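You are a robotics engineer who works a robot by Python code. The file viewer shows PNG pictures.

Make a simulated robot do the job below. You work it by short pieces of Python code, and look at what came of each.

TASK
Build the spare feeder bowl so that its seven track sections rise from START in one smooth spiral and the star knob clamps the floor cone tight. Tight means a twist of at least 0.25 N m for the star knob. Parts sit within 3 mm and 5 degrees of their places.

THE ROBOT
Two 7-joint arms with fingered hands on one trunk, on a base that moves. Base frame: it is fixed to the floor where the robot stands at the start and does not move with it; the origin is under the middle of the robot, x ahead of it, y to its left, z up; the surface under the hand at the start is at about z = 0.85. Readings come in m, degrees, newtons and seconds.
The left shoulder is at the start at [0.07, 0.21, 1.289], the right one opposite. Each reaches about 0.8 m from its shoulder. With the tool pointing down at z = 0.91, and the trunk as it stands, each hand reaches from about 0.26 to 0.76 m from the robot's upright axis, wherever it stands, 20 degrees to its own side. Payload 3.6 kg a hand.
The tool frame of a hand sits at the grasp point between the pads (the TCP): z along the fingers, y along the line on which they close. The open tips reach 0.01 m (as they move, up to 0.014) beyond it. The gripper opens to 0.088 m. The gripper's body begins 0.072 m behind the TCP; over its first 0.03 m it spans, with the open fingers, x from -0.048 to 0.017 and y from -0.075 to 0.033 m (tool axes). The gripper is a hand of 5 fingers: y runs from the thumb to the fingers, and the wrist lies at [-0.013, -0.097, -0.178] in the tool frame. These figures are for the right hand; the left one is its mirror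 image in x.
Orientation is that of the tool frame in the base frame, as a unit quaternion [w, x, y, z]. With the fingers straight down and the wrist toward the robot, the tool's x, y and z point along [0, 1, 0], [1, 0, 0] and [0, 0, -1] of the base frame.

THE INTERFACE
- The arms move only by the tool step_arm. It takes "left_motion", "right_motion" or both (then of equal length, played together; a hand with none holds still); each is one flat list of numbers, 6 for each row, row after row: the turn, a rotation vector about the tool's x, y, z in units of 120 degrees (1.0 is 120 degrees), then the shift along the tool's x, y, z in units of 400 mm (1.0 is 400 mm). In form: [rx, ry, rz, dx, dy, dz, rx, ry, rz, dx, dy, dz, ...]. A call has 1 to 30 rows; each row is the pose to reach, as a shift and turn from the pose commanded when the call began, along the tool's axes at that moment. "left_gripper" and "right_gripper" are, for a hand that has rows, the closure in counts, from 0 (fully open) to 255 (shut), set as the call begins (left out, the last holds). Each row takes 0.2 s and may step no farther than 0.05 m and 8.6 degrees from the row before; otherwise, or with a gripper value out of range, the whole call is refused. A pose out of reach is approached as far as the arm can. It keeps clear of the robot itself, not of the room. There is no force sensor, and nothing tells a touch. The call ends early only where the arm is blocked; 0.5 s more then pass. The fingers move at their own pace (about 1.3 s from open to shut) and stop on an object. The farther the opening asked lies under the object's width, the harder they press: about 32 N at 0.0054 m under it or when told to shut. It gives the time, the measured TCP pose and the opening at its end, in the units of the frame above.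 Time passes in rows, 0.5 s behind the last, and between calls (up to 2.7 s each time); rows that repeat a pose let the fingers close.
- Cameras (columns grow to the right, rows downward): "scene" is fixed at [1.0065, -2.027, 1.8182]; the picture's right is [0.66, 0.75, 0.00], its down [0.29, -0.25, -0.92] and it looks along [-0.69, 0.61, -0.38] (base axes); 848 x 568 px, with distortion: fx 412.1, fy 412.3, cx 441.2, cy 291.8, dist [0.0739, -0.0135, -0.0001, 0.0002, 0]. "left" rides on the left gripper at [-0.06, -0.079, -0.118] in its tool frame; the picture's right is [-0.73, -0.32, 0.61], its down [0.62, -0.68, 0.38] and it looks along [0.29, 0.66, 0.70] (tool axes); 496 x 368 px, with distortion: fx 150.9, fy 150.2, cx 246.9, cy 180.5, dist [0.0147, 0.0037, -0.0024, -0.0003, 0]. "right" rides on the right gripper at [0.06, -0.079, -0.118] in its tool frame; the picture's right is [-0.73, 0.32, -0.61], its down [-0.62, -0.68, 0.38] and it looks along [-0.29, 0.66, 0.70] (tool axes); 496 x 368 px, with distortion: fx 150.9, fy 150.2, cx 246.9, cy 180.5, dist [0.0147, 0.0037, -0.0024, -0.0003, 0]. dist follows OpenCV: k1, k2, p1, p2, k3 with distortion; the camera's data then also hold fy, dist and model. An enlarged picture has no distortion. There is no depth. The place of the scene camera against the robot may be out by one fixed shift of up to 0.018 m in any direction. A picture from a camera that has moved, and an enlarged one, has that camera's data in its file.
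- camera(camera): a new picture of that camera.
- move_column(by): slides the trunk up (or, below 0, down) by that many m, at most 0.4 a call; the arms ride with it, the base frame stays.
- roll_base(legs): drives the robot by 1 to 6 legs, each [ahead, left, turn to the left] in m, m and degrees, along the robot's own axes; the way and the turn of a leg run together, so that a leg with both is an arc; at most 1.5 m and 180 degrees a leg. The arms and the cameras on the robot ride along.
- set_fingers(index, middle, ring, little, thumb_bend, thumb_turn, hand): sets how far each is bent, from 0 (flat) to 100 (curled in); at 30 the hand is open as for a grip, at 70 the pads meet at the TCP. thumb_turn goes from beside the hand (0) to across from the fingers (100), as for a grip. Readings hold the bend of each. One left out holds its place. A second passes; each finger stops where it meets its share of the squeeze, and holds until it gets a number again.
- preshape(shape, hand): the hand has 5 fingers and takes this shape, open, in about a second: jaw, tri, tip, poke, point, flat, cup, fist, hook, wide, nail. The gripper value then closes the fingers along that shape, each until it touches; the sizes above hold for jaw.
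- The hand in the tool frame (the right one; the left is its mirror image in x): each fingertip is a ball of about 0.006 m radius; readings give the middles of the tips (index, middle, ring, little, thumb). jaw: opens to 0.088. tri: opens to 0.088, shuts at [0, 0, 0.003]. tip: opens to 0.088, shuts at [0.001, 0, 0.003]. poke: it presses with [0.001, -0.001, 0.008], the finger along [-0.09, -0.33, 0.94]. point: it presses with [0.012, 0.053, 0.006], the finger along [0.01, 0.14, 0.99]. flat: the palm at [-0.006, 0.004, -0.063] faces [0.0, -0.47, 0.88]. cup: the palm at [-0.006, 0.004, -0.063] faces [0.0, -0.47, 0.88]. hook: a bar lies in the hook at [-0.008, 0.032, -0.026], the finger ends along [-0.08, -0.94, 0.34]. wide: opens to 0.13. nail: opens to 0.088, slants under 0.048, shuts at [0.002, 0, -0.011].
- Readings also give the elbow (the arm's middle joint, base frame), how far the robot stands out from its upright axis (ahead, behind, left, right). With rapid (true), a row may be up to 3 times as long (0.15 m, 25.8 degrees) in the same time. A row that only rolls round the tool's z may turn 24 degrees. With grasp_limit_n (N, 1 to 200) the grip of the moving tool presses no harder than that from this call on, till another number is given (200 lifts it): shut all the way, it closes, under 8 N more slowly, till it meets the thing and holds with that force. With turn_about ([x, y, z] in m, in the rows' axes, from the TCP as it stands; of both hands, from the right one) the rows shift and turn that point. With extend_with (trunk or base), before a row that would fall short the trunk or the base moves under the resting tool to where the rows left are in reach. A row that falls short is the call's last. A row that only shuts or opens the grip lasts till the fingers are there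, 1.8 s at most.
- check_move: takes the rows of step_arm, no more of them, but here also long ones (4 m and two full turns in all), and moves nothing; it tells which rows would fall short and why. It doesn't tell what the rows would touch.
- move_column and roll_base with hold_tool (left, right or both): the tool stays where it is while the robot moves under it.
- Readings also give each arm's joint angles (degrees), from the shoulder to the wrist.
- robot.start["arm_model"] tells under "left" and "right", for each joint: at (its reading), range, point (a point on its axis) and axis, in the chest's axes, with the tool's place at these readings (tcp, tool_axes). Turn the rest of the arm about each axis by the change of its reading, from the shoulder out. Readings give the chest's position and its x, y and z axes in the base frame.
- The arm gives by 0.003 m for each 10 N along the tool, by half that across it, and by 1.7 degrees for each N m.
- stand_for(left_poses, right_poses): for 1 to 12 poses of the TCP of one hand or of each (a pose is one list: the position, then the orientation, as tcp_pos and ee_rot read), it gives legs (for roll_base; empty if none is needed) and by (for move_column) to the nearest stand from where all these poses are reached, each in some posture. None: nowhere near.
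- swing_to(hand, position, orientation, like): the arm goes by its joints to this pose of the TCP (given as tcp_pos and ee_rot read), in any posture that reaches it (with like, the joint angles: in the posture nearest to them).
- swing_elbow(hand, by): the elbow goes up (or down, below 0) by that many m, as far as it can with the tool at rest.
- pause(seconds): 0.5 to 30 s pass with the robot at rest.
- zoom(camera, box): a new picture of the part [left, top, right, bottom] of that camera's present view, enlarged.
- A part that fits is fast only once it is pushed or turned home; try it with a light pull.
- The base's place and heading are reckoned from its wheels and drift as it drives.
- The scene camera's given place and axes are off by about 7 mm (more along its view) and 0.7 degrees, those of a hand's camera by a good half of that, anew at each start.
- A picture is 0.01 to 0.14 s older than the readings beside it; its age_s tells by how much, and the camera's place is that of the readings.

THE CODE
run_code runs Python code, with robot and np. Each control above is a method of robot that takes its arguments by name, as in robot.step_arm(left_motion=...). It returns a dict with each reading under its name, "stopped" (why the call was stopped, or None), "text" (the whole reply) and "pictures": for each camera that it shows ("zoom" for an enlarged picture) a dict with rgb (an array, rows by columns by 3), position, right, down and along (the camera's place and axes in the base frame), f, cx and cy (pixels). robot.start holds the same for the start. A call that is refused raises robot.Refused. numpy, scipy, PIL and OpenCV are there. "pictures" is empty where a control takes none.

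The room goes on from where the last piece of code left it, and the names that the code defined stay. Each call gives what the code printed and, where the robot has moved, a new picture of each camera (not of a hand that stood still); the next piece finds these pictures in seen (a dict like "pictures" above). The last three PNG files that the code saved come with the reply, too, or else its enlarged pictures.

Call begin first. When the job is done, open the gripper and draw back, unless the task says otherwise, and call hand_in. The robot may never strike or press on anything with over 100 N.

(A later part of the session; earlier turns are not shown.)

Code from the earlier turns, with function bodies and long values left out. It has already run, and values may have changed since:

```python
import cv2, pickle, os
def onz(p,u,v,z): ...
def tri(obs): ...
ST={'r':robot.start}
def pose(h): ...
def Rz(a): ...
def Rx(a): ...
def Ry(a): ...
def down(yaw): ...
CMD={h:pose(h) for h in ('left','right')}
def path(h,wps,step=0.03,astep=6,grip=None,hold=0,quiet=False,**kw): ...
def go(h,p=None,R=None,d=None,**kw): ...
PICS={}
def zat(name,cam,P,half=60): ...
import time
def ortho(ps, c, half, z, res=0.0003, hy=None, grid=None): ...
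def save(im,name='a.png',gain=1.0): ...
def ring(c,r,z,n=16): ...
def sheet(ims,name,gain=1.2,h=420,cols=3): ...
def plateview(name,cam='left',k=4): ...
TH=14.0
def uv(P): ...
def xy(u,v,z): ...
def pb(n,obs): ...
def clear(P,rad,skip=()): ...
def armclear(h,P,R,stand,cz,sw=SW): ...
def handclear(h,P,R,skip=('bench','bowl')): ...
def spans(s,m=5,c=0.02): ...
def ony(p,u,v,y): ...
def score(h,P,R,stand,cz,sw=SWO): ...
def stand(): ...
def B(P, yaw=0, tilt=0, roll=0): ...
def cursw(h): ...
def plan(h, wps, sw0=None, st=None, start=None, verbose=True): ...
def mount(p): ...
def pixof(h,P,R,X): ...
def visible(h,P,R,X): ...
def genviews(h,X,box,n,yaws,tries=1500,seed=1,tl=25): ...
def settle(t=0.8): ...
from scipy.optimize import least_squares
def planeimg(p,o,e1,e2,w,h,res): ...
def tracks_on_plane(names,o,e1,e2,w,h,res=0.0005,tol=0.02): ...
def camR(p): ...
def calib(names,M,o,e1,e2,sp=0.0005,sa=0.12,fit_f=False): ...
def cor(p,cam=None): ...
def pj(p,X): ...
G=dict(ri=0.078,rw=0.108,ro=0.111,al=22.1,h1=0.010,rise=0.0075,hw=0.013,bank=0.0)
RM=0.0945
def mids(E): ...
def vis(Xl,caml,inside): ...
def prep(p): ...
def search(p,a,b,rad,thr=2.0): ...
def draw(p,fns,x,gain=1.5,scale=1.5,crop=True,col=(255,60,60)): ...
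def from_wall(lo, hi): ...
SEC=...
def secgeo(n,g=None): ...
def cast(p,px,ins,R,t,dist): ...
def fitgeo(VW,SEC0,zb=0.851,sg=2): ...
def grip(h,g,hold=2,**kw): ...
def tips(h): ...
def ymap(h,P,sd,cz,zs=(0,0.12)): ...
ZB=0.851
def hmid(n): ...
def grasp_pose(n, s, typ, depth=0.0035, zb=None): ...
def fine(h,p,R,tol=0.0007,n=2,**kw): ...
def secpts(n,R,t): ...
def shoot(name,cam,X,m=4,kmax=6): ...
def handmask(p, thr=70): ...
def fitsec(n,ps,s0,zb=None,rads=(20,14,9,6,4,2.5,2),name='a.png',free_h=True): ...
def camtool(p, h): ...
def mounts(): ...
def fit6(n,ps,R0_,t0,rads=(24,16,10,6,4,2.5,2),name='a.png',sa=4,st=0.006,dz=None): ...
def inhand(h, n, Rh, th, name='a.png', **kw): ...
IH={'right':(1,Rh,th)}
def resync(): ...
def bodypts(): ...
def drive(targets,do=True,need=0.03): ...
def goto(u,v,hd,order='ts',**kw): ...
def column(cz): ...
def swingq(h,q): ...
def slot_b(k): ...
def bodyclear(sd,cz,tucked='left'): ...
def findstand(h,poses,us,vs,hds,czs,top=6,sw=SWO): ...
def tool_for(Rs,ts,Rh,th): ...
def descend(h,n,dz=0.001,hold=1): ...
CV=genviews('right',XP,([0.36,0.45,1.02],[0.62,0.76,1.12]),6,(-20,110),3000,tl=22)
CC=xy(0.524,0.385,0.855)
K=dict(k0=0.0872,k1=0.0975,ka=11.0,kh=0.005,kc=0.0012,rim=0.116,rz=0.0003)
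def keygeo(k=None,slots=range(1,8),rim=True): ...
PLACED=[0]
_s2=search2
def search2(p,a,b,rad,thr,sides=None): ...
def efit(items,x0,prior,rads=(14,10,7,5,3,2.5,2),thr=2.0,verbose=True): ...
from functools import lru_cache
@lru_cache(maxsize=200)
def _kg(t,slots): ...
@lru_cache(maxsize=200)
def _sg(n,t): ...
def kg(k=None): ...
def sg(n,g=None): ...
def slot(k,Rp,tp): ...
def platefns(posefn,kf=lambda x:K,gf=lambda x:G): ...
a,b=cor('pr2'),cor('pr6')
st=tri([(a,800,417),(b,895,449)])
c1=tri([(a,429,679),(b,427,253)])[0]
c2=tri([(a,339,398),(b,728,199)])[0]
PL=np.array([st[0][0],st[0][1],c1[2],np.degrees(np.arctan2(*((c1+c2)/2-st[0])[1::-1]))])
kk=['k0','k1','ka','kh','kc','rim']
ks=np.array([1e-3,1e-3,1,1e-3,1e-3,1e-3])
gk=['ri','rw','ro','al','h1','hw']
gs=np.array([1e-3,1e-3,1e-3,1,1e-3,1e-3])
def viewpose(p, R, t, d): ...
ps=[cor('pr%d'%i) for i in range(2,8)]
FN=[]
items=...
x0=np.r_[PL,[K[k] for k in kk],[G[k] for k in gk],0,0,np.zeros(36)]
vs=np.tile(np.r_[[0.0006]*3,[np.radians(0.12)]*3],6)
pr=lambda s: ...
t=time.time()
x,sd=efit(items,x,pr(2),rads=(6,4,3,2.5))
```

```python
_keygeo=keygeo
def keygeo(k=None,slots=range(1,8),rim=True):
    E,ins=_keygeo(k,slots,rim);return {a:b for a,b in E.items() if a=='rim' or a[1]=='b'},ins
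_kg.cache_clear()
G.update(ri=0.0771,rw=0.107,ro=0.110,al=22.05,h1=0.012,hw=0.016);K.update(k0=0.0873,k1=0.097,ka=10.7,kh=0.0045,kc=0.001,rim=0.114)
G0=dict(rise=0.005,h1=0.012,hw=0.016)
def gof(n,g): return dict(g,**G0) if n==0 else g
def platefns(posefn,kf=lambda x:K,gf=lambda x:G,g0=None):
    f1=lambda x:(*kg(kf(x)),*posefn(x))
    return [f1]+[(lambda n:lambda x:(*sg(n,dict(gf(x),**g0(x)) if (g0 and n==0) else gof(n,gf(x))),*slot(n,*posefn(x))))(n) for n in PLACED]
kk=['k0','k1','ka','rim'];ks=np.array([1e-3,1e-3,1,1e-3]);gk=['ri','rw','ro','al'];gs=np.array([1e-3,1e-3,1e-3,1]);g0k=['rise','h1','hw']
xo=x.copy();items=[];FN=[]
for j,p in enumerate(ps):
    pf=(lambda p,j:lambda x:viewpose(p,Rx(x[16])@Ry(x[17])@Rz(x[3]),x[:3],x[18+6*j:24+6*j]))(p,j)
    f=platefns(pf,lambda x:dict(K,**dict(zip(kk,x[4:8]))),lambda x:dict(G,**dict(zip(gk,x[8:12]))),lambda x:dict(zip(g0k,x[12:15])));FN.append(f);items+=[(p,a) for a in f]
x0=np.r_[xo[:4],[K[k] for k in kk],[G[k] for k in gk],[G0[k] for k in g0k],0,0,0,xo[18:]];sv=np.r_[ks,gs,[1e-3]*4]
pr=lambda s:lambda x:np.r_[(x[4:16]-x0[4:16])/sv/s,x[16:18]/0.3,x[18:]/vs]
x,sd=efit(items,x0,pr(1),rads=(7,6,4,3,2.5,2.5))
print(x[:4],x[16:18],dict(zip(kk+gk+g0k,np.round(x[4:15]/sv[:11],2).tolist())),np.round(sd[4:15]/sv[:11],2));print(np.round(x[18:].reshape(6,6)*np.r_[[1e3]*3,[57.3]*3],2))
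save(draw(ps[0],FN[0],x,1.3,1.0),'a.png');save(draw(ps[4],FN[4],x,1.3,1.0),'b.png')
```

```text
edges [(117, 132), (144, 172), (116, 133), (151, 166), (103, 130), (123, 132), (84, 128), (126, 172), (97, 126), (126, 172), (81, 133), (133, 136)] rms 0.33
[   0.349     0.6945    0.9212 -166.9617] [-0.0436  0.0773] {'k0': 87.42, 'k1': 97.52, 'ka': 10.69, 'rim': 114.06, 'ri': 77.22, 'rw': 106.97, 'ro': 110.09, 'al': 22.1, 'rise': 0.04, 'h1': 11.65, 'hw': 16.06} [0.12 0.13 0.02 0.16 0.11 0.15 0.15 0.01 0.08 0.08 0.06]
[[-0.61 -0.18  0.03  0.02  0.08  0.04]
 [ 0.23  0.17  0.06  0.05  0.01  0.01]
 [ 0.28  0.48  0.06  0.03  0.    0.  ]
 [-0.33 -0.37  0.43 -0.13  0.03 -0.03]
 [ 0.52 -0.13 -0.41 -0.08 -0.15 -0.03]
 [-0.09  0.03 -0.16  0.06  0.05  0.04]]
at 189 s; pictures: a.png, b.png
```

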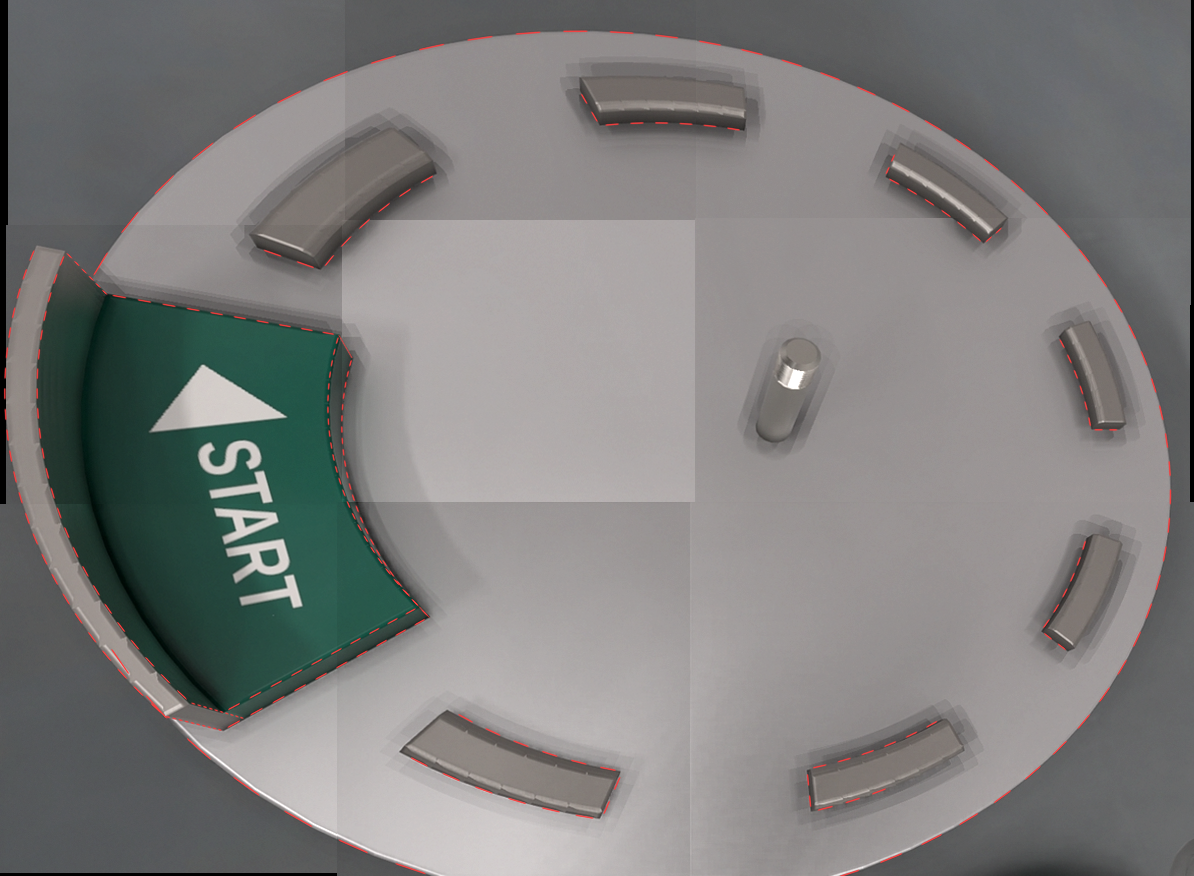

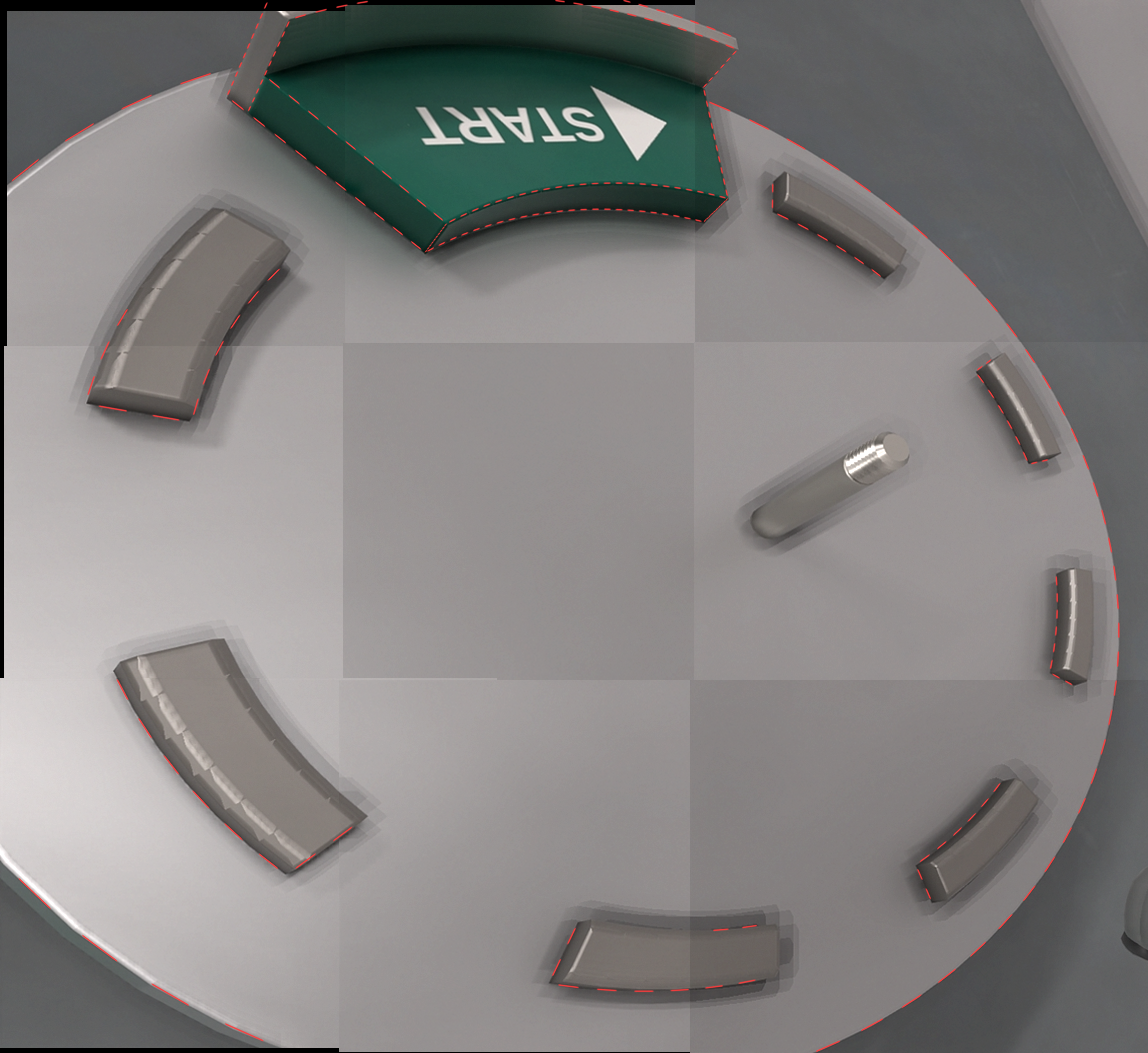

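```python
K.update(k0=0.08742,k1=0.09752,ka=10.69,rim=0.11406);G.update(ri=0.0772,rw=0.107,ro=0.1101,al=22.1,h1=0.01165,hw=0.01605,rise=0.007);G0.update(rise=0.0,h1=0.01165,hw=0.01605)
PL=x[:4].copy()
# the front section, in the start frame
r5c=cor('r5');lo=onz(r5c,104,358,0.851+0.0);hi=onz(r5c,68,268,0.851+0.0627);print(lo,hi)
s5=from_wall(onz(r5c,93,348,0.851+0.0557),hi);print(s5)
x5=fitsec(5,[cor('r5'),cor('s3b'),cor('s3c')],s5,rads=(24,16,10,6,4,2.5));SEC[5]=list(x5[:3])
SB={n:[*uv([*SEC[n][:2],0])[:2],SEC[n][2]-TH] for n in (2,3,4,5,6,7)};print(SB)
O=np.zeros(3)
def uv(P): return Rz(-TH)@(np.array(P,float)-O)
def xy(u,v,z): return Rz(TH)@np.array([u,v,z],float)+O
def register(now,bench,wy=1.0):
    global O,TH
    TH=TH+wy*((now[2]-bench[2]-TH+180)%360-180);O=np.array([now[0],now[1],0])-Rz(TH)@[bench[0],bench[1],0];print('map: O',O,'TH %.2f'%TH,'stand',np.round(stand()[0],3))
PB=[0.498,0.603,179.2]
register([PL[0],PL[1],PL[3]],PB)
SB[1]=[*uv([*SEC[1][:2],0])[:2],SEC[1][2]-TH]
def secnow(n): return [*xy(SB[n][0],SB[n][1],0)[:2],SB[n][2]+TH]
def gposes(n,typ,dzs=(0,0.08)):
    gp,gR=grasp_pose(n,SB[n],typ);return [(gp+[0,0,dz],gR) for dz in dzs]
print('5');findstand('right',gposes(5,'TO',(0,0.1,0.2)),(-0.3,-0.2,-0.1),np.arange(-0.2,0.5,0.1),range(-15,46,15),(1.25,1.3,1.39),6);print([handclear('right',*a) for a in gposes(5,'TO',(0,0.1,0.2))])
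print('4');findstand('right',gposes(4,'TO',(0,0.1,0.2,0.3)),(0,0.06,0.11),np.arange(-0.2,0.3,0.07),range(-15,46,15),(1.3,1.39),6);print([handclear('right',*a) for a in gposes(4,'TO')])
print('6');findstand('right',gposes(6,'TO',(0,0.1,0.2,0.3)),(0.04,0.08,0.11,0.13),np.arange(-0.2,0.3,0.05),range(10,70,10),(1.2,1.3,1.39),6);print([handclear('right',*a) for a in gposes(6,'TO')])
```

```text
[ 0.2663 -0.0501  0.851 ] [0.2517 0.0261 0.9137]
[np.float64(0.2673654301512078), np.float64(-0.01659834792731253), np.float64(-169.298051474512)]
  edges [(162, 163), (122, 161), (91, 163)] rms 0.54
sec 5 [   0.2661   -0.0097 -168.9018] uv [ 0.2558 -0.0737] yaw_b -182.9 z 0.8502 dh -1.3 mm sd [0.06 0.19 0.06 0.52 0.43]
a.png cell 360 274
{2: [np.float64(0.660587365722872), np.float64(0.40787061999877344), np.float64(-8.606695038998307)], 3: [np.float64(0.7288237523184985), np.float64(0.5565294847651895), np.float64(6.580859327825486)], 4: [np.float64(0.6976535151048321), np.float64(-0.24958011268373448), np.float64(143.5584321292536)], 5: [np.float64(0.2558119662692647), np.float64(-0.07373439445766096), np.float64(-182.90175793157857)], 6: [np.float64(0.742861246667427), np.float64(0.012843771887289981), np.float64(-179.40057743878197)], 7: [np.float64(0.27207843438822654), np.float64(0.2898124521913463), np.float64(6.515524873076455)]}
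map: O [ 0.0096 -0.0101  0.    ] TH 13.84 stand [-0.156  0.499 24.062]
5
   (0.145, -0.3, 0.3, -15, 1.39, [102, 84, 75], 0.3)
   (0.145, -0.3, 0.3, 0, 1.39, [66, 75, 75], 0.29)
   (0.145, -0.3, 0.3, 15, 1.39, [57, 66, 57], 0.3)
   (0.145, -0.3, 0.4, -15, 1.3, [120, 84, 75], 0.2)
   (0.145, -0.3, 0.4, 0, 1.39, [57, 75, 75], 0.19)
   (0.145, -0.3, 0.4, 15, 1.25, [57, 66, 75], 0.2)
[(0.008, 7, 'board'), (0.057, 7, 'board'), (0.097, 7, 'support')]
4
   (0.05, 0.0, -0.2, 45, 1.39, [48, 57, 30, 39], 0.15)
   (0.05, 0.0, -0.13, 45, 1.3, [57, 48, 39, 48], 0.15)
   (0.05, 0.0, -0.13, 45, 1.39, [39, 57, 39, 39], 0.15)
   (0.05, 0.0, -0.06, 30, 1.3, [57, 66, 48, 48], 0.17)
   (0.05, 0.0, -0.06, 30, 1.39, [66, 57, 66, 48], 0.17)
   (0.05, 0.0, -0.06, 45, 1.3, [57, 57, 48, 48], 0.15)
[(0.039, 1, 'valve'), (0.06, 7, 'back')]
6
   (0.07, 0.08, -0.05, 50, 1.39, [48, 66, 39, 57], 0.06)
   (0.066, 0.08, -0.0, 50, 1.39, [48, 66, 39, 57], 0.06)
   (0.061, 0.08, -0.15, 50, 1.39, [48, 66, 66, 57], 0.06)
   (0.06, 0.08, 0.1, 50, 1.39, [39, 39, 30, 57], 0.06)
   (0.059, 0.08, 0.05, 50, 1.39, [48, 66, 39, 57], 0.06)
   (0.057, 0.08, -0.0, 40, 1.39, [48, 66, 75, 57], 0.08)
[(0.009, 8, 'back'), (0.009, 8, 'back')]
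at 189 s; pictures: a.png
```

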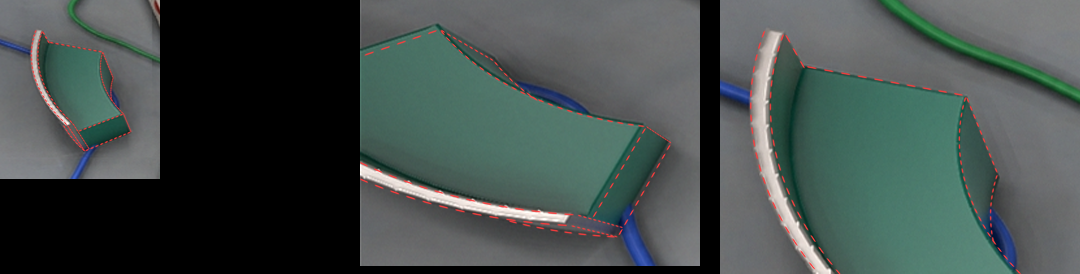

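```python
def grasp_pose(n,s,typ,depth=0.0035,zb=None,tilt=0):
    zb=ZB if zb is None else zb
    nrm=np.array([np.cos(np.radians(s[2])),np.sin(np.radians(s[2])),0]);rc=(G['ri']+G['ro'])/2-RM
    inner=1 if typ=='TO' else -1   # +1: the fingers are on the inner face
    R=down(s[2]+(0 if typ=='FO' else 180))@Rx(tilt);rise=(R@[0,0.022*inner,0])[2]
    return np.array([s[0],s[1],zb+hmid(n)-depth-rise])+nrm*rc, R
print((down(0)@Rx(-8))@[0,0,1],(down(0)@Rx(-8))@[0,1,0])
def gposes(n,typ,dzs=(0,0.08),tilt=0,s=None,zb=None):
    gp,gR=grasp_pose(n,SB[n] if s is None else s,typ,tilt=tilt,zb=zb);return [(gp+[0,0,dz],gR) for dz in dzs]
def slotb(k):
    a=PB[2]-45*k;return [PB[0]+RM*np.cos(np.radians(a)),PB[1]+RM*np.sin(np.radians(a)),a]
SWN=np.radians(np.arange(60,111,10.))
for k in (5,6):
    print('seat',k);findstand('right',gposes(k,'TO',(0,0.09),-8,slotb(k),0.921),(-0.2,-0.13,-0.06,0,0.06),np.arange(0.3,0.61,0.07),range(0,76,12),(1.3,1.39),6,SWN)
print('pick 5');findstand('right',gposes(5,'TO',(0,0.1,0.2),-8),(-0.3,-0.25,-0.2),np.arange(0.0,0.5,0.1),range(-15,31,15),(1.3,1.39),6,SWN)
print('pick 6');findstand('right',gposes(6,'TO',(0,0.1,0.2,0.3),-6),(0.04,0.08),np.arange(-0.2,0.3,0.05),range(20,70,10),(1.2,1.3,1.39),6,np.radians(np.arange(48,111,6.)));print([handclear('right',*a) for a in gposes(6,'TO',tilt=-6)])
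```

```text
[ 0.1392  0.     -0.9903] [0.9903 0.     0.1392]
seat 5
   (0.08, 0.06, 0.37, 72, 1.39, [60, 60], 0.05)
   (0.077, 0.06, 0.3, 72, 1.39, [60, 60], 0.05)
   (0.077, 0.06, 0.37, 60, 1.39, [60, 70], 0.07)
   (0.076, 0.06, 0.44, 60, 1.39, [60, 60], 0.07)
   (0.073, 0.06, 0.3, 60, 1.39, [60, 70], 0.07)
   (0.072, 0.06, 0.44, 48, 1.39, [60, 70], 0.08)
seat 6
   (0.05, -0.2, 0.51, 72, 1.39, [60, 60], 0.12)
   (0.044, -0.2, 0.51, 36, 1.39, [60, 60], 0.1)
   (0.042, -0.2, 0.51, 60, 1.39, [60, 60], 0.1)
   (0.039, -0.2, 0.51, 72, 1.3, [60, 60], 0.12)
   (0.038, -0.2, 0.51, 48, 1.39, [60, 60], 0.09)
   (0.037, -0.2, 0.44, 36, 1.39, [60, 60], 0.17)
pick 5
   (0.151, -0.3, 0.3, -15, 1.3, [90, 80, 80], 0.3)
   (0.151, -0.3, 0.3, -15, 1.39, [70, 90, 80], 0.3)
   (0.151, -0.3, 0.3, 0, 1.39, [70, 80, 80], 0.29)
   (0.151, -0.3, 0.4, -15, 1.3, [70, 80, 80], 0.2)
   (0.151, -0.3, 0.4, 0, 1.3, [70, 80, 90], 0.19)
   (0.151, -0.3, 0.4, 0, 1.39, [60, 70, 80], 0.19)
pick 6
   (0.056, 0.08, -0.05, 50, 1.39, [48, 60, 48, 48], 0.06)
   (0.056, 0.08, -0.0, 50, 1.39, [48, 60, 48, 48], 0.06)
   (0.055, 0.08, -0.1, 50, 1.39, [48, 60, 66, 54], 0.06)
   (0.051, 0.08, -0.15, 50, 1.39, [48, 60, 66, 54], 0.06)
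   (0.048, 0.08, 0.05, 50, 1.39, [48, 60, 48, 48], 0.06)
   (0.047, 0.08, -0.0, 40, 1.39, [48, 60, 72, 54], 0.08)
[(0.013, 8, 'back'), (0.013, 8, 'back')]
at 189 s; pictures: none, as the robot has not moved
```

```python
def RB(x,y,z,yaw,tilt=0):
    sd,cz=stand();p=Rz(sd[2])@[x,y,0];return B([sd[0]+p[0],sd[1]+p[1],z],sd[2]+yaw,tilt)
w=[RB(0.46,-0.08,1.08,20)];plan('right',w);path('right',w);print(cursw('right'))
c=stand()[0];drive([(-0.30,0.42,c[2]),(-0.30,0.42,0),(-0.30,0.27,0)])
```

```text
rows 9 unreach [] sw 66..66 end 66 min margin 17 arm clear 0.193 self 0.171 hand (0.182, 8, 'left')
right at [0.1498 0.6561 1.0805] err mm [-1.1 -0.4  0.5] deg [ 0.09 -0.5   0.05] w 0.0555
(np.float64(72.0), np.float64(16.562022155738333))
legs [[-0.163, -0.012, 0.0], [0.0, 0.0, -24.062], [0.0, -0.15, 0.0]] least room (0.089, 'bowl', [0.29, 0.61, 1.06], [-0.16, 0.5, 24.06])
stand [-0.294  0.269  0.462] 1.295
at 198 s; pictures: scene, right, left
```

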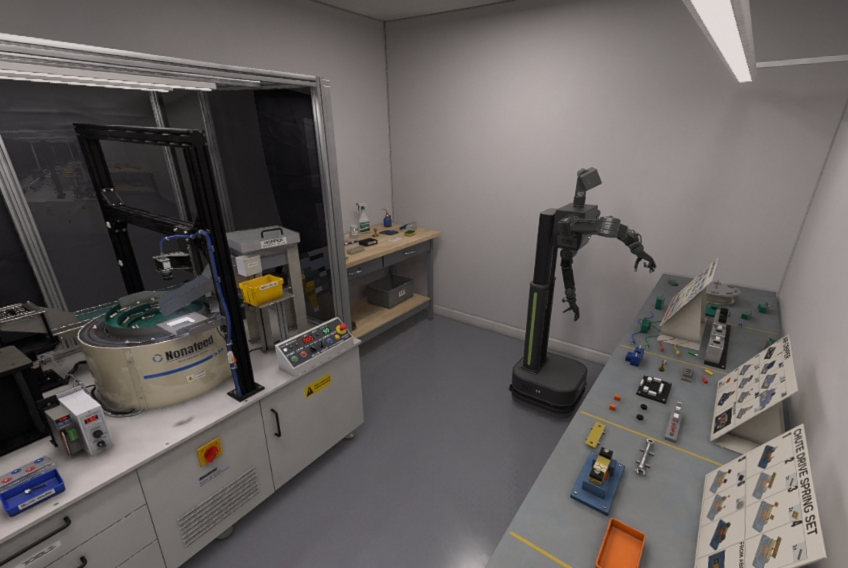

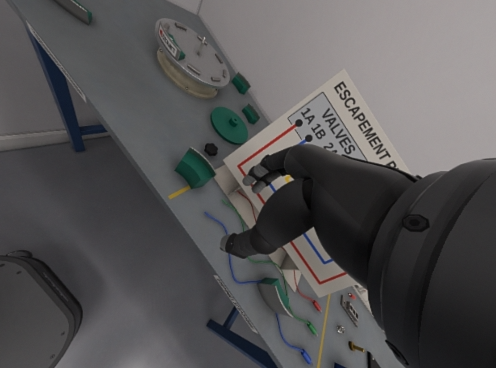

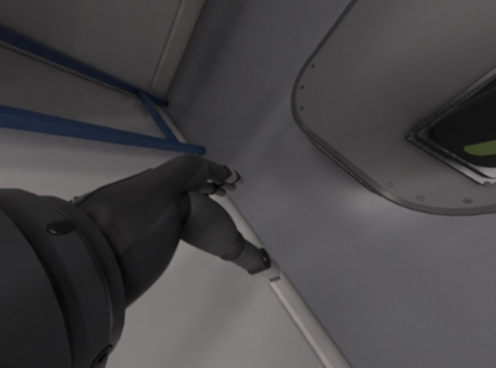

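```python
def green(im):
    im=im.astype(np.float32);return ((im[...,1]-im[...,0])/(im[...,1]+8)>0.22)&(im[...,1]>im[...,2])
def coarse(n,p,s0,zb=None,rng_=0.035,yaws=(-8,-4,0,4,8)):
    zb=ZB if zb is None else zb;res=0.001;half=rng_+0.06;m=green(ortho(p,s0,half,zb+hmid(n),res)).astype(np.float32)*2-0.7;best=None
    al=np.radians(G['al']);ph=np.linspace(-al,al,12);poly=np.r_[np.c_[G['ri']*np.cos(ph)-RM,G['ri']*np.sin(ph)],np.c_[G['rw']*np.cos(ph)-RM,G['rw']*np.sin(ph)][::-1]]
    for dy in yaws:
        q=poly@Rz(s0[2]+dy)[:2,:2].T;T=np.zeros((111,111),np.float32);cv2.fillPoly(T,[np.round(np.c_[55-q[:,1]/res,55-q[:,0]/res]).astype(np.int32)],1)
        T=T*1.3-0.3*cv2.dilate(T,np.ones((9,9)));s=cv2.matchTemplate(m,T,cv2.TM_CCORR);_,v,_,l=cv2.minMaxLoc(s)
        if best is None or v>best[0]: best=(v,[s0[0]+half-(l[1]+55.5)*res,s0[1]+half-(l[0]+55.5)*res,s0[2]+dy])
    return best[1]
def findsec(n,cam,nm,s0=None,m=12,wide=True,name='a.png'):
    s0=secnow(n) if s0 is None else s0;settle(0.6)
    if wide:
        p=shoot(nm+'w',cam,np.r_[ring(s0,0.075,ZB),ring(s0,0.075,ZB+0.06)],m=0,kmax=3);s0=coarse(n,p,s0)
    p=shoot(nm,cam,secpts(n,Rz(s0[2]),[*s0[:2],ZB]),m=m);x=fitsec(n,p,s0,name=name,rads=(30,20,14,9,6,4,2.5,2) if wide else (14,9,6,4,2.5,2));return x
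w=[B([0.17,-0.08,1.05],0,-8)];plan('right',w);path('right',w)
x=findsec(5,'right','f5a');register(x[:3],SB[5],0.5)
a=shoot('bc1','right',[xy(0.32,-0.15,0.92)],m=35)
w=[B([0.21,-0.13,0.99],-10,-8)];plan('right',w);path('right',w)
x=findsec(5,'right','f5b',wide=False,name='b.png')
b=shoot('bc2','right',[xy(0.32,-0.15,0.92)],m=35);sheet([a,b],'c.png',1.3)
```

```text
rows 10 unreach [] sw 69..78 end 75 min margin 11 arm clear 0.312 self 0.169 hand (0.169, 7, 'board')
right at [ 0.195  -0.0467  1.0501] err mm [1.2 0.4 0.1] deg [ 0.05 -0.16 -0.24] w 0.0555
  edges [(129, 130)] rms 0.22
sec 5 [   0.2659   -0.0133 -170.1551] uv [ 0.248  -0.0644] yaw_b -184.0 z 0.8506 dh 0.1 mm sd [0.23 0.07 0.11 0.47 0.26]
a.png cell 407 369
map: O [-0.     -0.0003  0.    ] TH 13.29 stand [-0.29   0.253  1.008]
rows 3 unreach [] sw 81..81 end 81 min margin 22 arm clear 0.262 self 0.248 hand (0.102, 7, 'sup2')
right at [ 0.2358 -0.0779  0.9885] err mm [ 1.6  0.7 -1.5] deg [ 0.08 -0.11  0.29] w 0.0555
  edges [(130, 130)] rms 0.18
sec 5 [   0.2653   -0.0119 -170.1688] uv [ 0.2556 -0.0722] yaw_b -183.5 z 0.8508 dh 0.1 mm sd [0.14 0.05 0.08 0.35 0.22]
b.png cell 576 460
c.png cell 495 422
at 203 s; pictures: scene, right, a.png, b.png, c.png
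```

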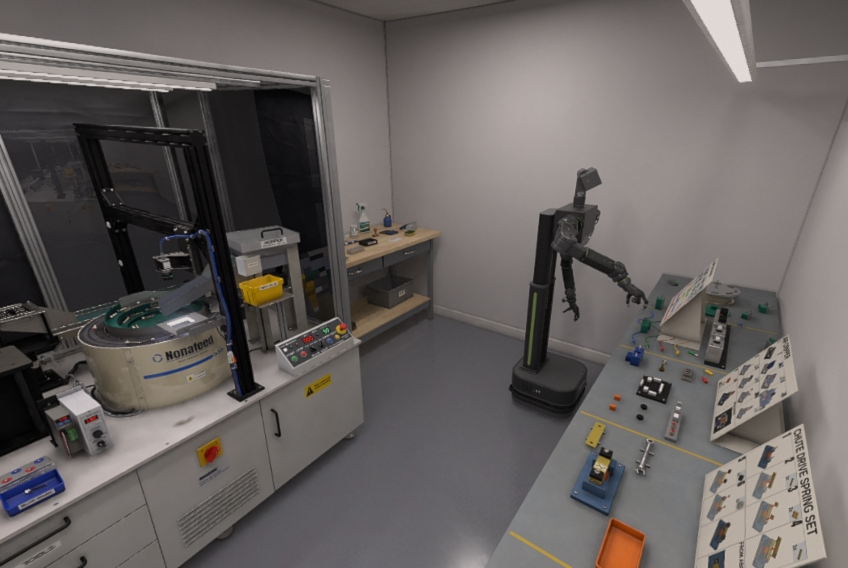

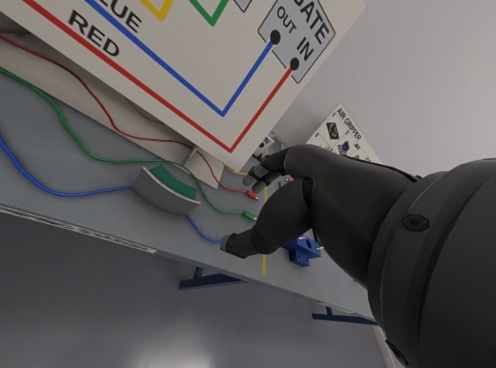

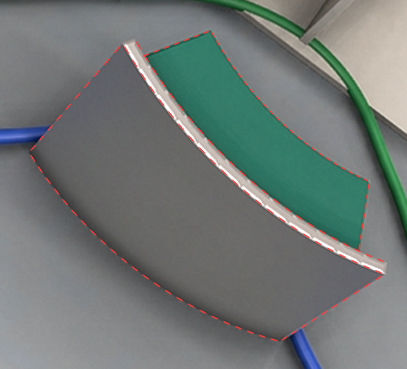

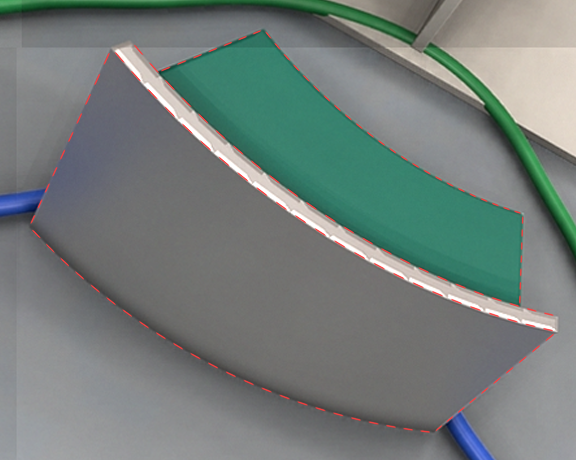

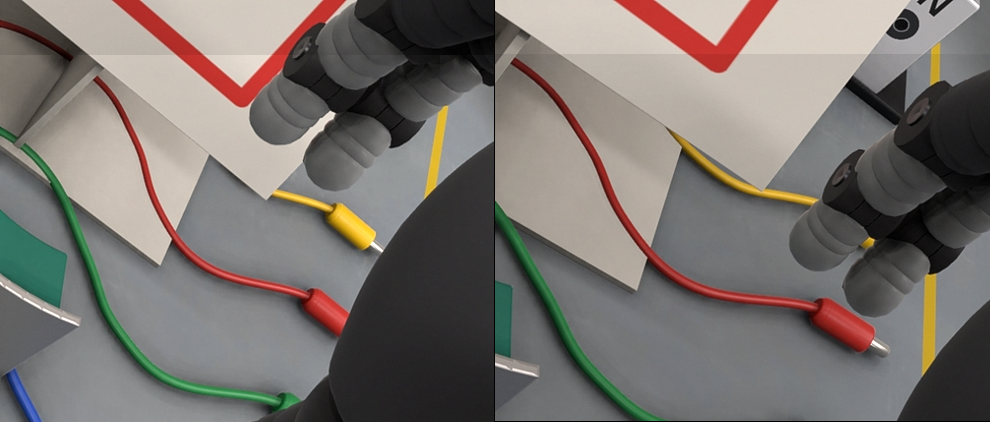

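```python
pb('corner',[(a,268,199),(b,270,190)]);pb('baseplate',[(a,160,264),(b,638-495,290)]);pb('red corner',[(a,241,108),(b,720-495,73)])
p=cor('f5b');print('support foot',uv(onz(p,421/1.3+0,48/1.3,0.853)))
print('support foot',uv(onz(a,18,146,0.853)))
SEC[5]=list(x[:3]);gp,gR=grasp_pose(5,SEC[5],'TO',tilt=-8,depth=0.005);print(uv(gp),'knuckle',uv(gp+gR@[0,0.056,-0.025]),uv(gp+gR@[0,0.043,-0.06]),uv(gp+gR@[0,0.045,-0.008]))
```

```text
corner uv [ 0.3273 -0.1534  0.9254] [0.6 0.6]
baseplate uv [ 0.3365 -0.1563  0.8435] [0.3 0.3]
red corner uv [ 0.3283 -0.1175  0.9504] [0.5 0.5]
support foot [ 0.3404 -0.0527  0.853 ]
support foot [ 0.333  -0.0737  0.853 ]
[ 0.2564 -0.0723  0.8861] knuckle [ 0.3083 -0.0754  0.9186] [ 0.2906 -0.0743  0.9515] [ 0.2998 -0.0749  0.9003]
at 203 s; pictures: none, as the robot has not moved
```

```python
w=[(gp+[0,0,0.06],gR)];plan('right',w+[(gp,gR)]);path('right',w,grip=120,hold=2)
fine('right',gp+[0,0,0.035],gR,step=0.012,n=1)
z=zat('side','scene',pose('right')[0]+[0,0,0.0],40);save(z,'b.png',1.6)
x=findsec(5,'right','f5c',s0=SEC[5],wide=False)
```

```text
rows 5 unreach [] sw 72..72 end 72 min margin 30 arm clear 0.160 self 0.261 hand (0.014, 7, 'board')
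right at [ 0.2663 -0.0099  0.9463] err mm [0.2 1.8 0.2] deg [-0.03  0.02 -0.08] w 0.0452
right at [ 0.2664 -0.0117  0.9215] uv [ 0.2567 -0.0723  0.9215] err mm [0.3 0.  0.4] deg [-0.03  0.02 -0.08] sw (np.float64(66.0), np.float64(26.563186045724407)) w 0.0455
  edges [(100, 129)] rms 0.25
sec 5 [   0.2656   -0.013  -170.525 ] uv [ 0.2556 -0.0735] yaw_b -183.8 z 0.8498 dh 0.6 mm sd [0.14 0.05 0.08 0.35 0.22]
a.png cell 700 554
at 207 s; pictures: scene, right, b.png, a.png
```

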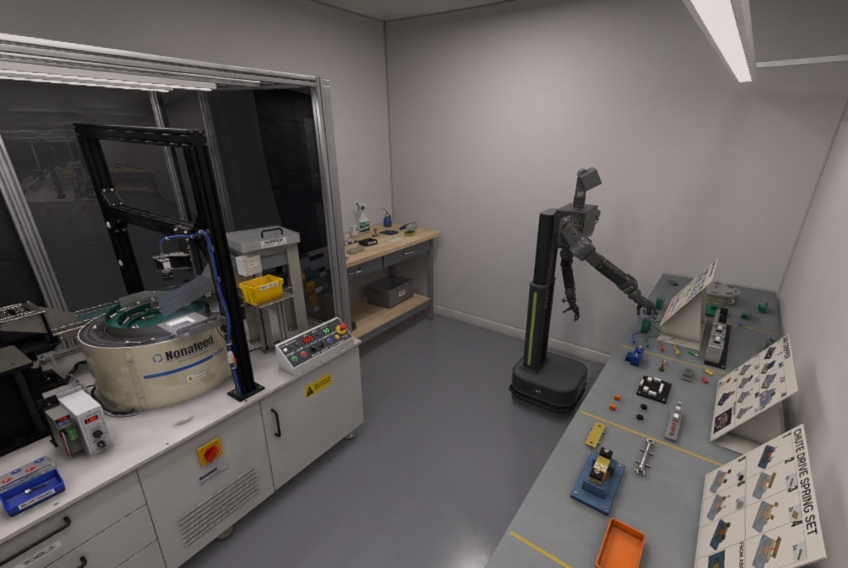

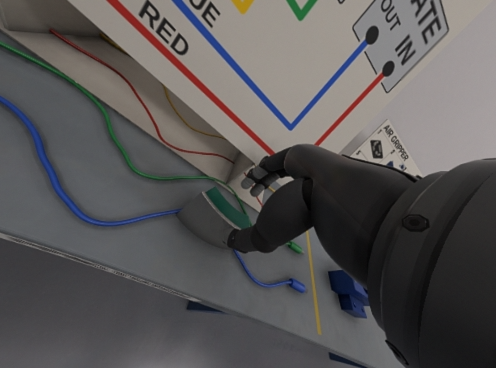

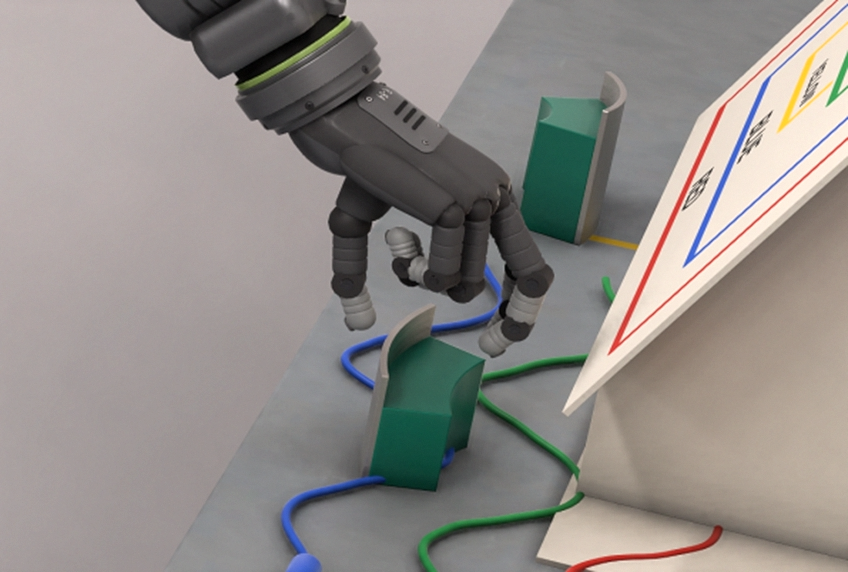

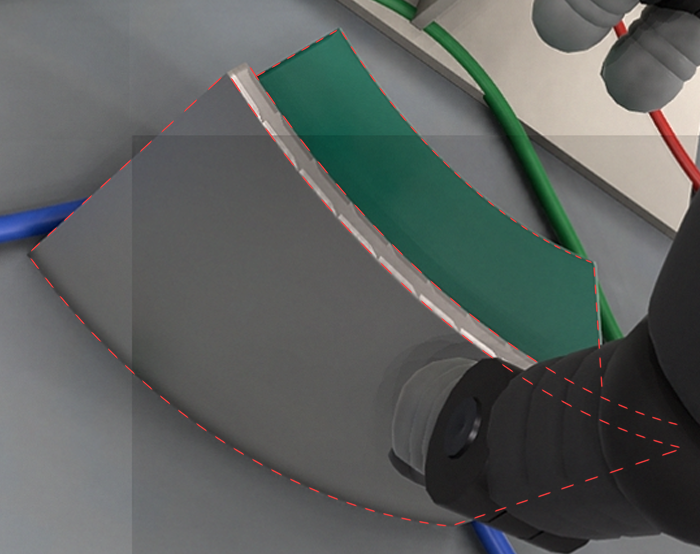

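```python
def pick(h,n,s,typ,tilt=0,depth=0.0035,force=15,lift=0.04,zb=None,bias=0.0):
    gp,gR=grasp_pose(n,s,typ,depth=depth,tilt=tilt,zb=zb);gp=gp+gR@[0,bias,0]
    fine(h,gp,gR,step=0.008,n=1,tol=0.001)
    r=grip(h,255,hold=3,grasp_limit_n=force);print('closed',r[h+'_grip_width'],np.round(tips(h)[[0,1,4]],1).ravel())
    Rh,th=gR.T@Rz(s[2]),gR.T@(np.array([*s[:2],ZB if zb is None else zb])-gp)
    go(h,d=[0,0,lift],step=0.008)
    Rh,th=inhand(h,n,Rh,th);IH[h]=(n,Rh,th);return Rh,th
SEC[5]=list(x[:3]);Rh,th=pick('right',5,SEC[5],'TO',tilt=-8,depth=0.004,bias=0.001)
z=zat('side','scene',pose('right')[0]+[0,0,0.0],40);save(z,'b.png',1.6)
```

```text
right at [ 0.2672 -0.0119  0.8869] uv [ 0.2574 -0.0727  0.8869] err mm [-0.3  0.8 -0.3] deg [ 0.01  0.03 -0.29] sw (np.float64(63.0), np.float64(25.42319603093364)) w 0.0455
closed 0.0274 [  6.6  20.1   2.6  -8.1  19.4   2.7   0.4 -21.    1.9]
right at [ 0.2686 -0.0128  0.9266] err mm [ 1.5  1.2 -0.9] deg [-0.1   0.1  -0.16] w 0.0272
  edges [(62, 126)] rms 0.26
fit6 t [ 0.264  -0.0132  0.8904] d mm [-2.5  0.4 -0.2] rot [-0.51 -0.27 -0.33] sd [0.43 0.15 0.37 0.19 0.08 0.23]
a.png cell 819 643
in hand t mm [ 0.8 -9.3 35.5] turn vs guess (tool xyz) [-0.19 -0.59  0.25] section tilt deg 0.54
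at 214 s; pictures: scene, right, a.png, b.png
```

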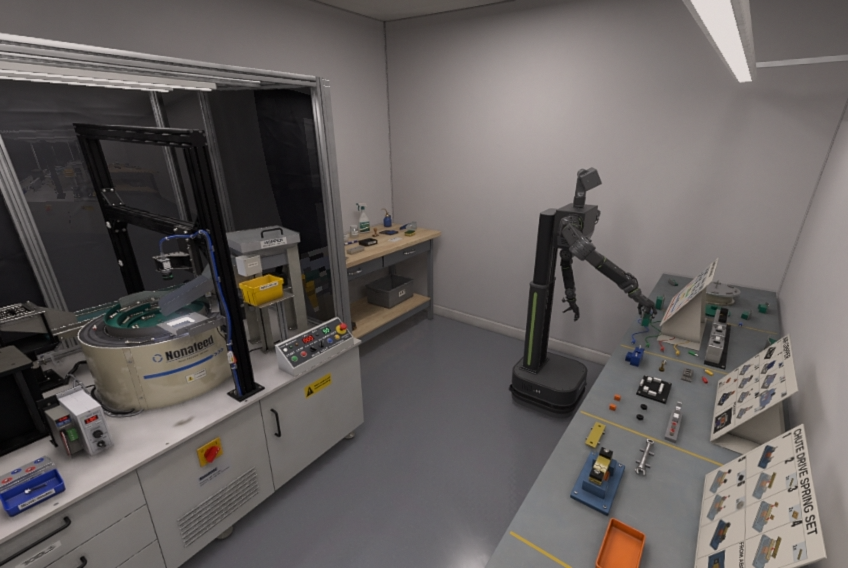

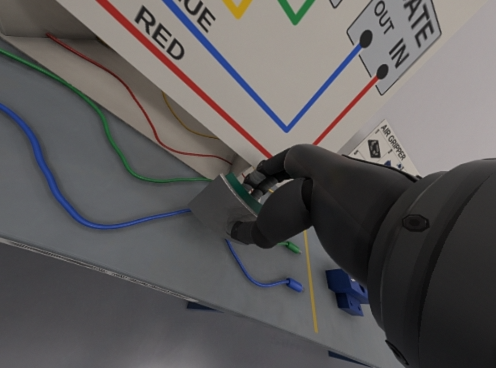

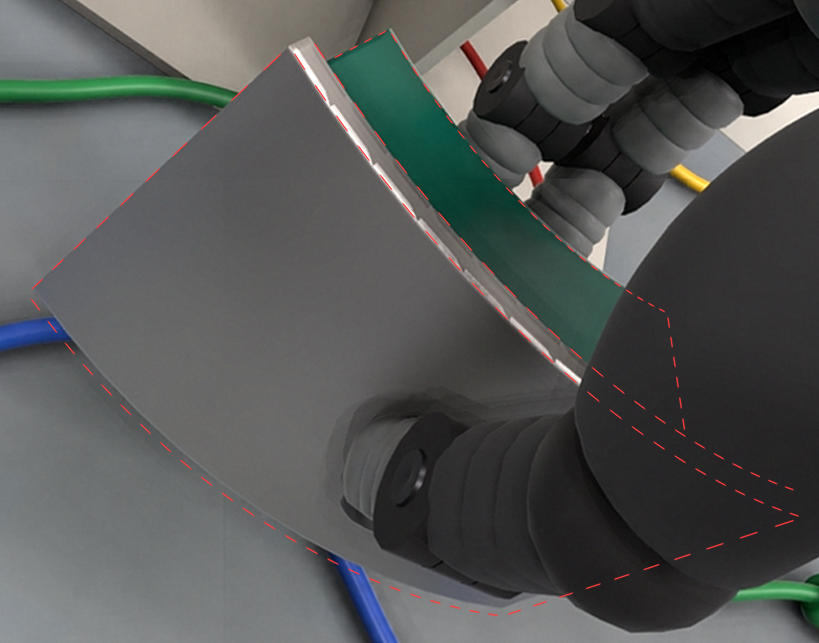

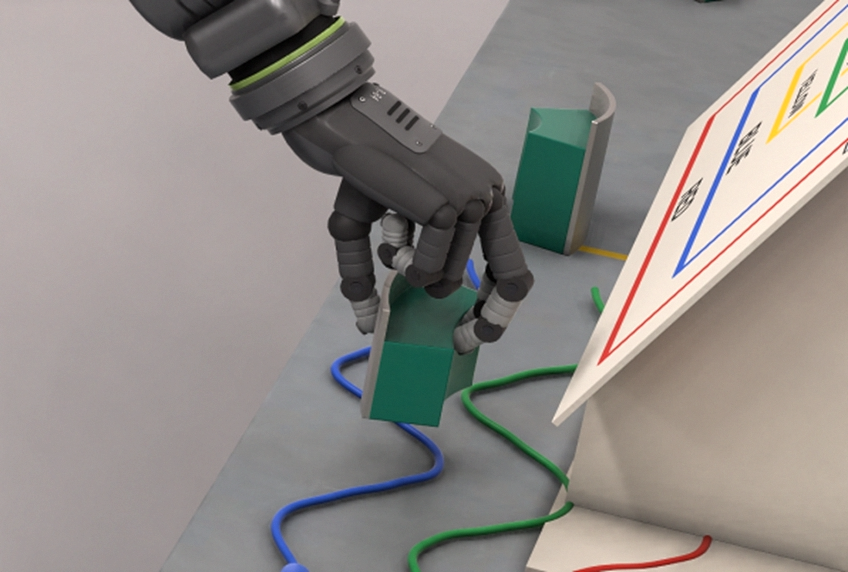

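```python
w=[(CMD['right'][0]+xy(-0.03,0,0.06)-O,CMD['right'][1]),RB(0.45,-0.16,1.06,30,-8)];plan('right',w);path('right',w)
column(1.39)
c=stand()[0];drive([(-0.30,0.42,c[2]),(-0.30,0.42,50),(-0.02,0.42,50)])
print(ST['r']['right_grip_width'],uv(pose('right')[0]),cursw('right'))
p=shoot('ihraw','right',secpts(5,pose('right')[1]@Rh,pose('right')[0]+pose('right')[1]@th),m=25)
im=np.clip(p['rgb']*1.5,0,255).astype(np.uint8)
for gx in np.arange(-0.6,0.7,0.1):
    for gy in np.arange(-0.4,0.8,0.1):
        q=(int(gx*p['f']+p['cx']),int(gy*p['f']+p['cy']));cv2.drawMarker(im,q,(255,255,0),cv2.MARKER_CROSS,6,1);cv2.putText(im,'%.1f,%.1f'%(gx,gy),(q[0]+3,q[1]-3),0,0.33,(255,255,0),1)
save(im,'a.png')
```

```text
rows 10 unreach [] sw 66..75 end 75 min margin 11 arm clear 0.207 self 0.176 hand (0.046, 7, 'sup2')
right at [0.1364 0.1366 1.0593] err mm [ 0.5  1.5 -0.7] deg [-0.14  0.06  0.17] w 0.0275
chest z 1.3908
legs [[-0.007, 0.166, 0.0], [0.0, 0.0, 48.992], [0.18, -0.214, 0.0]] least room (0.122, 'bowl', [0.39, 0.66, 1.14], [-0.02, 0.42, 50.0])
stand [-0.015  0.414 48.208] 1.391
0.0265 [0.4053 0.6477 1.1558] (np.float64(75.0), np.float64(12.017775604629435))
at 226 s; pictures: scene, right, left, a.png
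```

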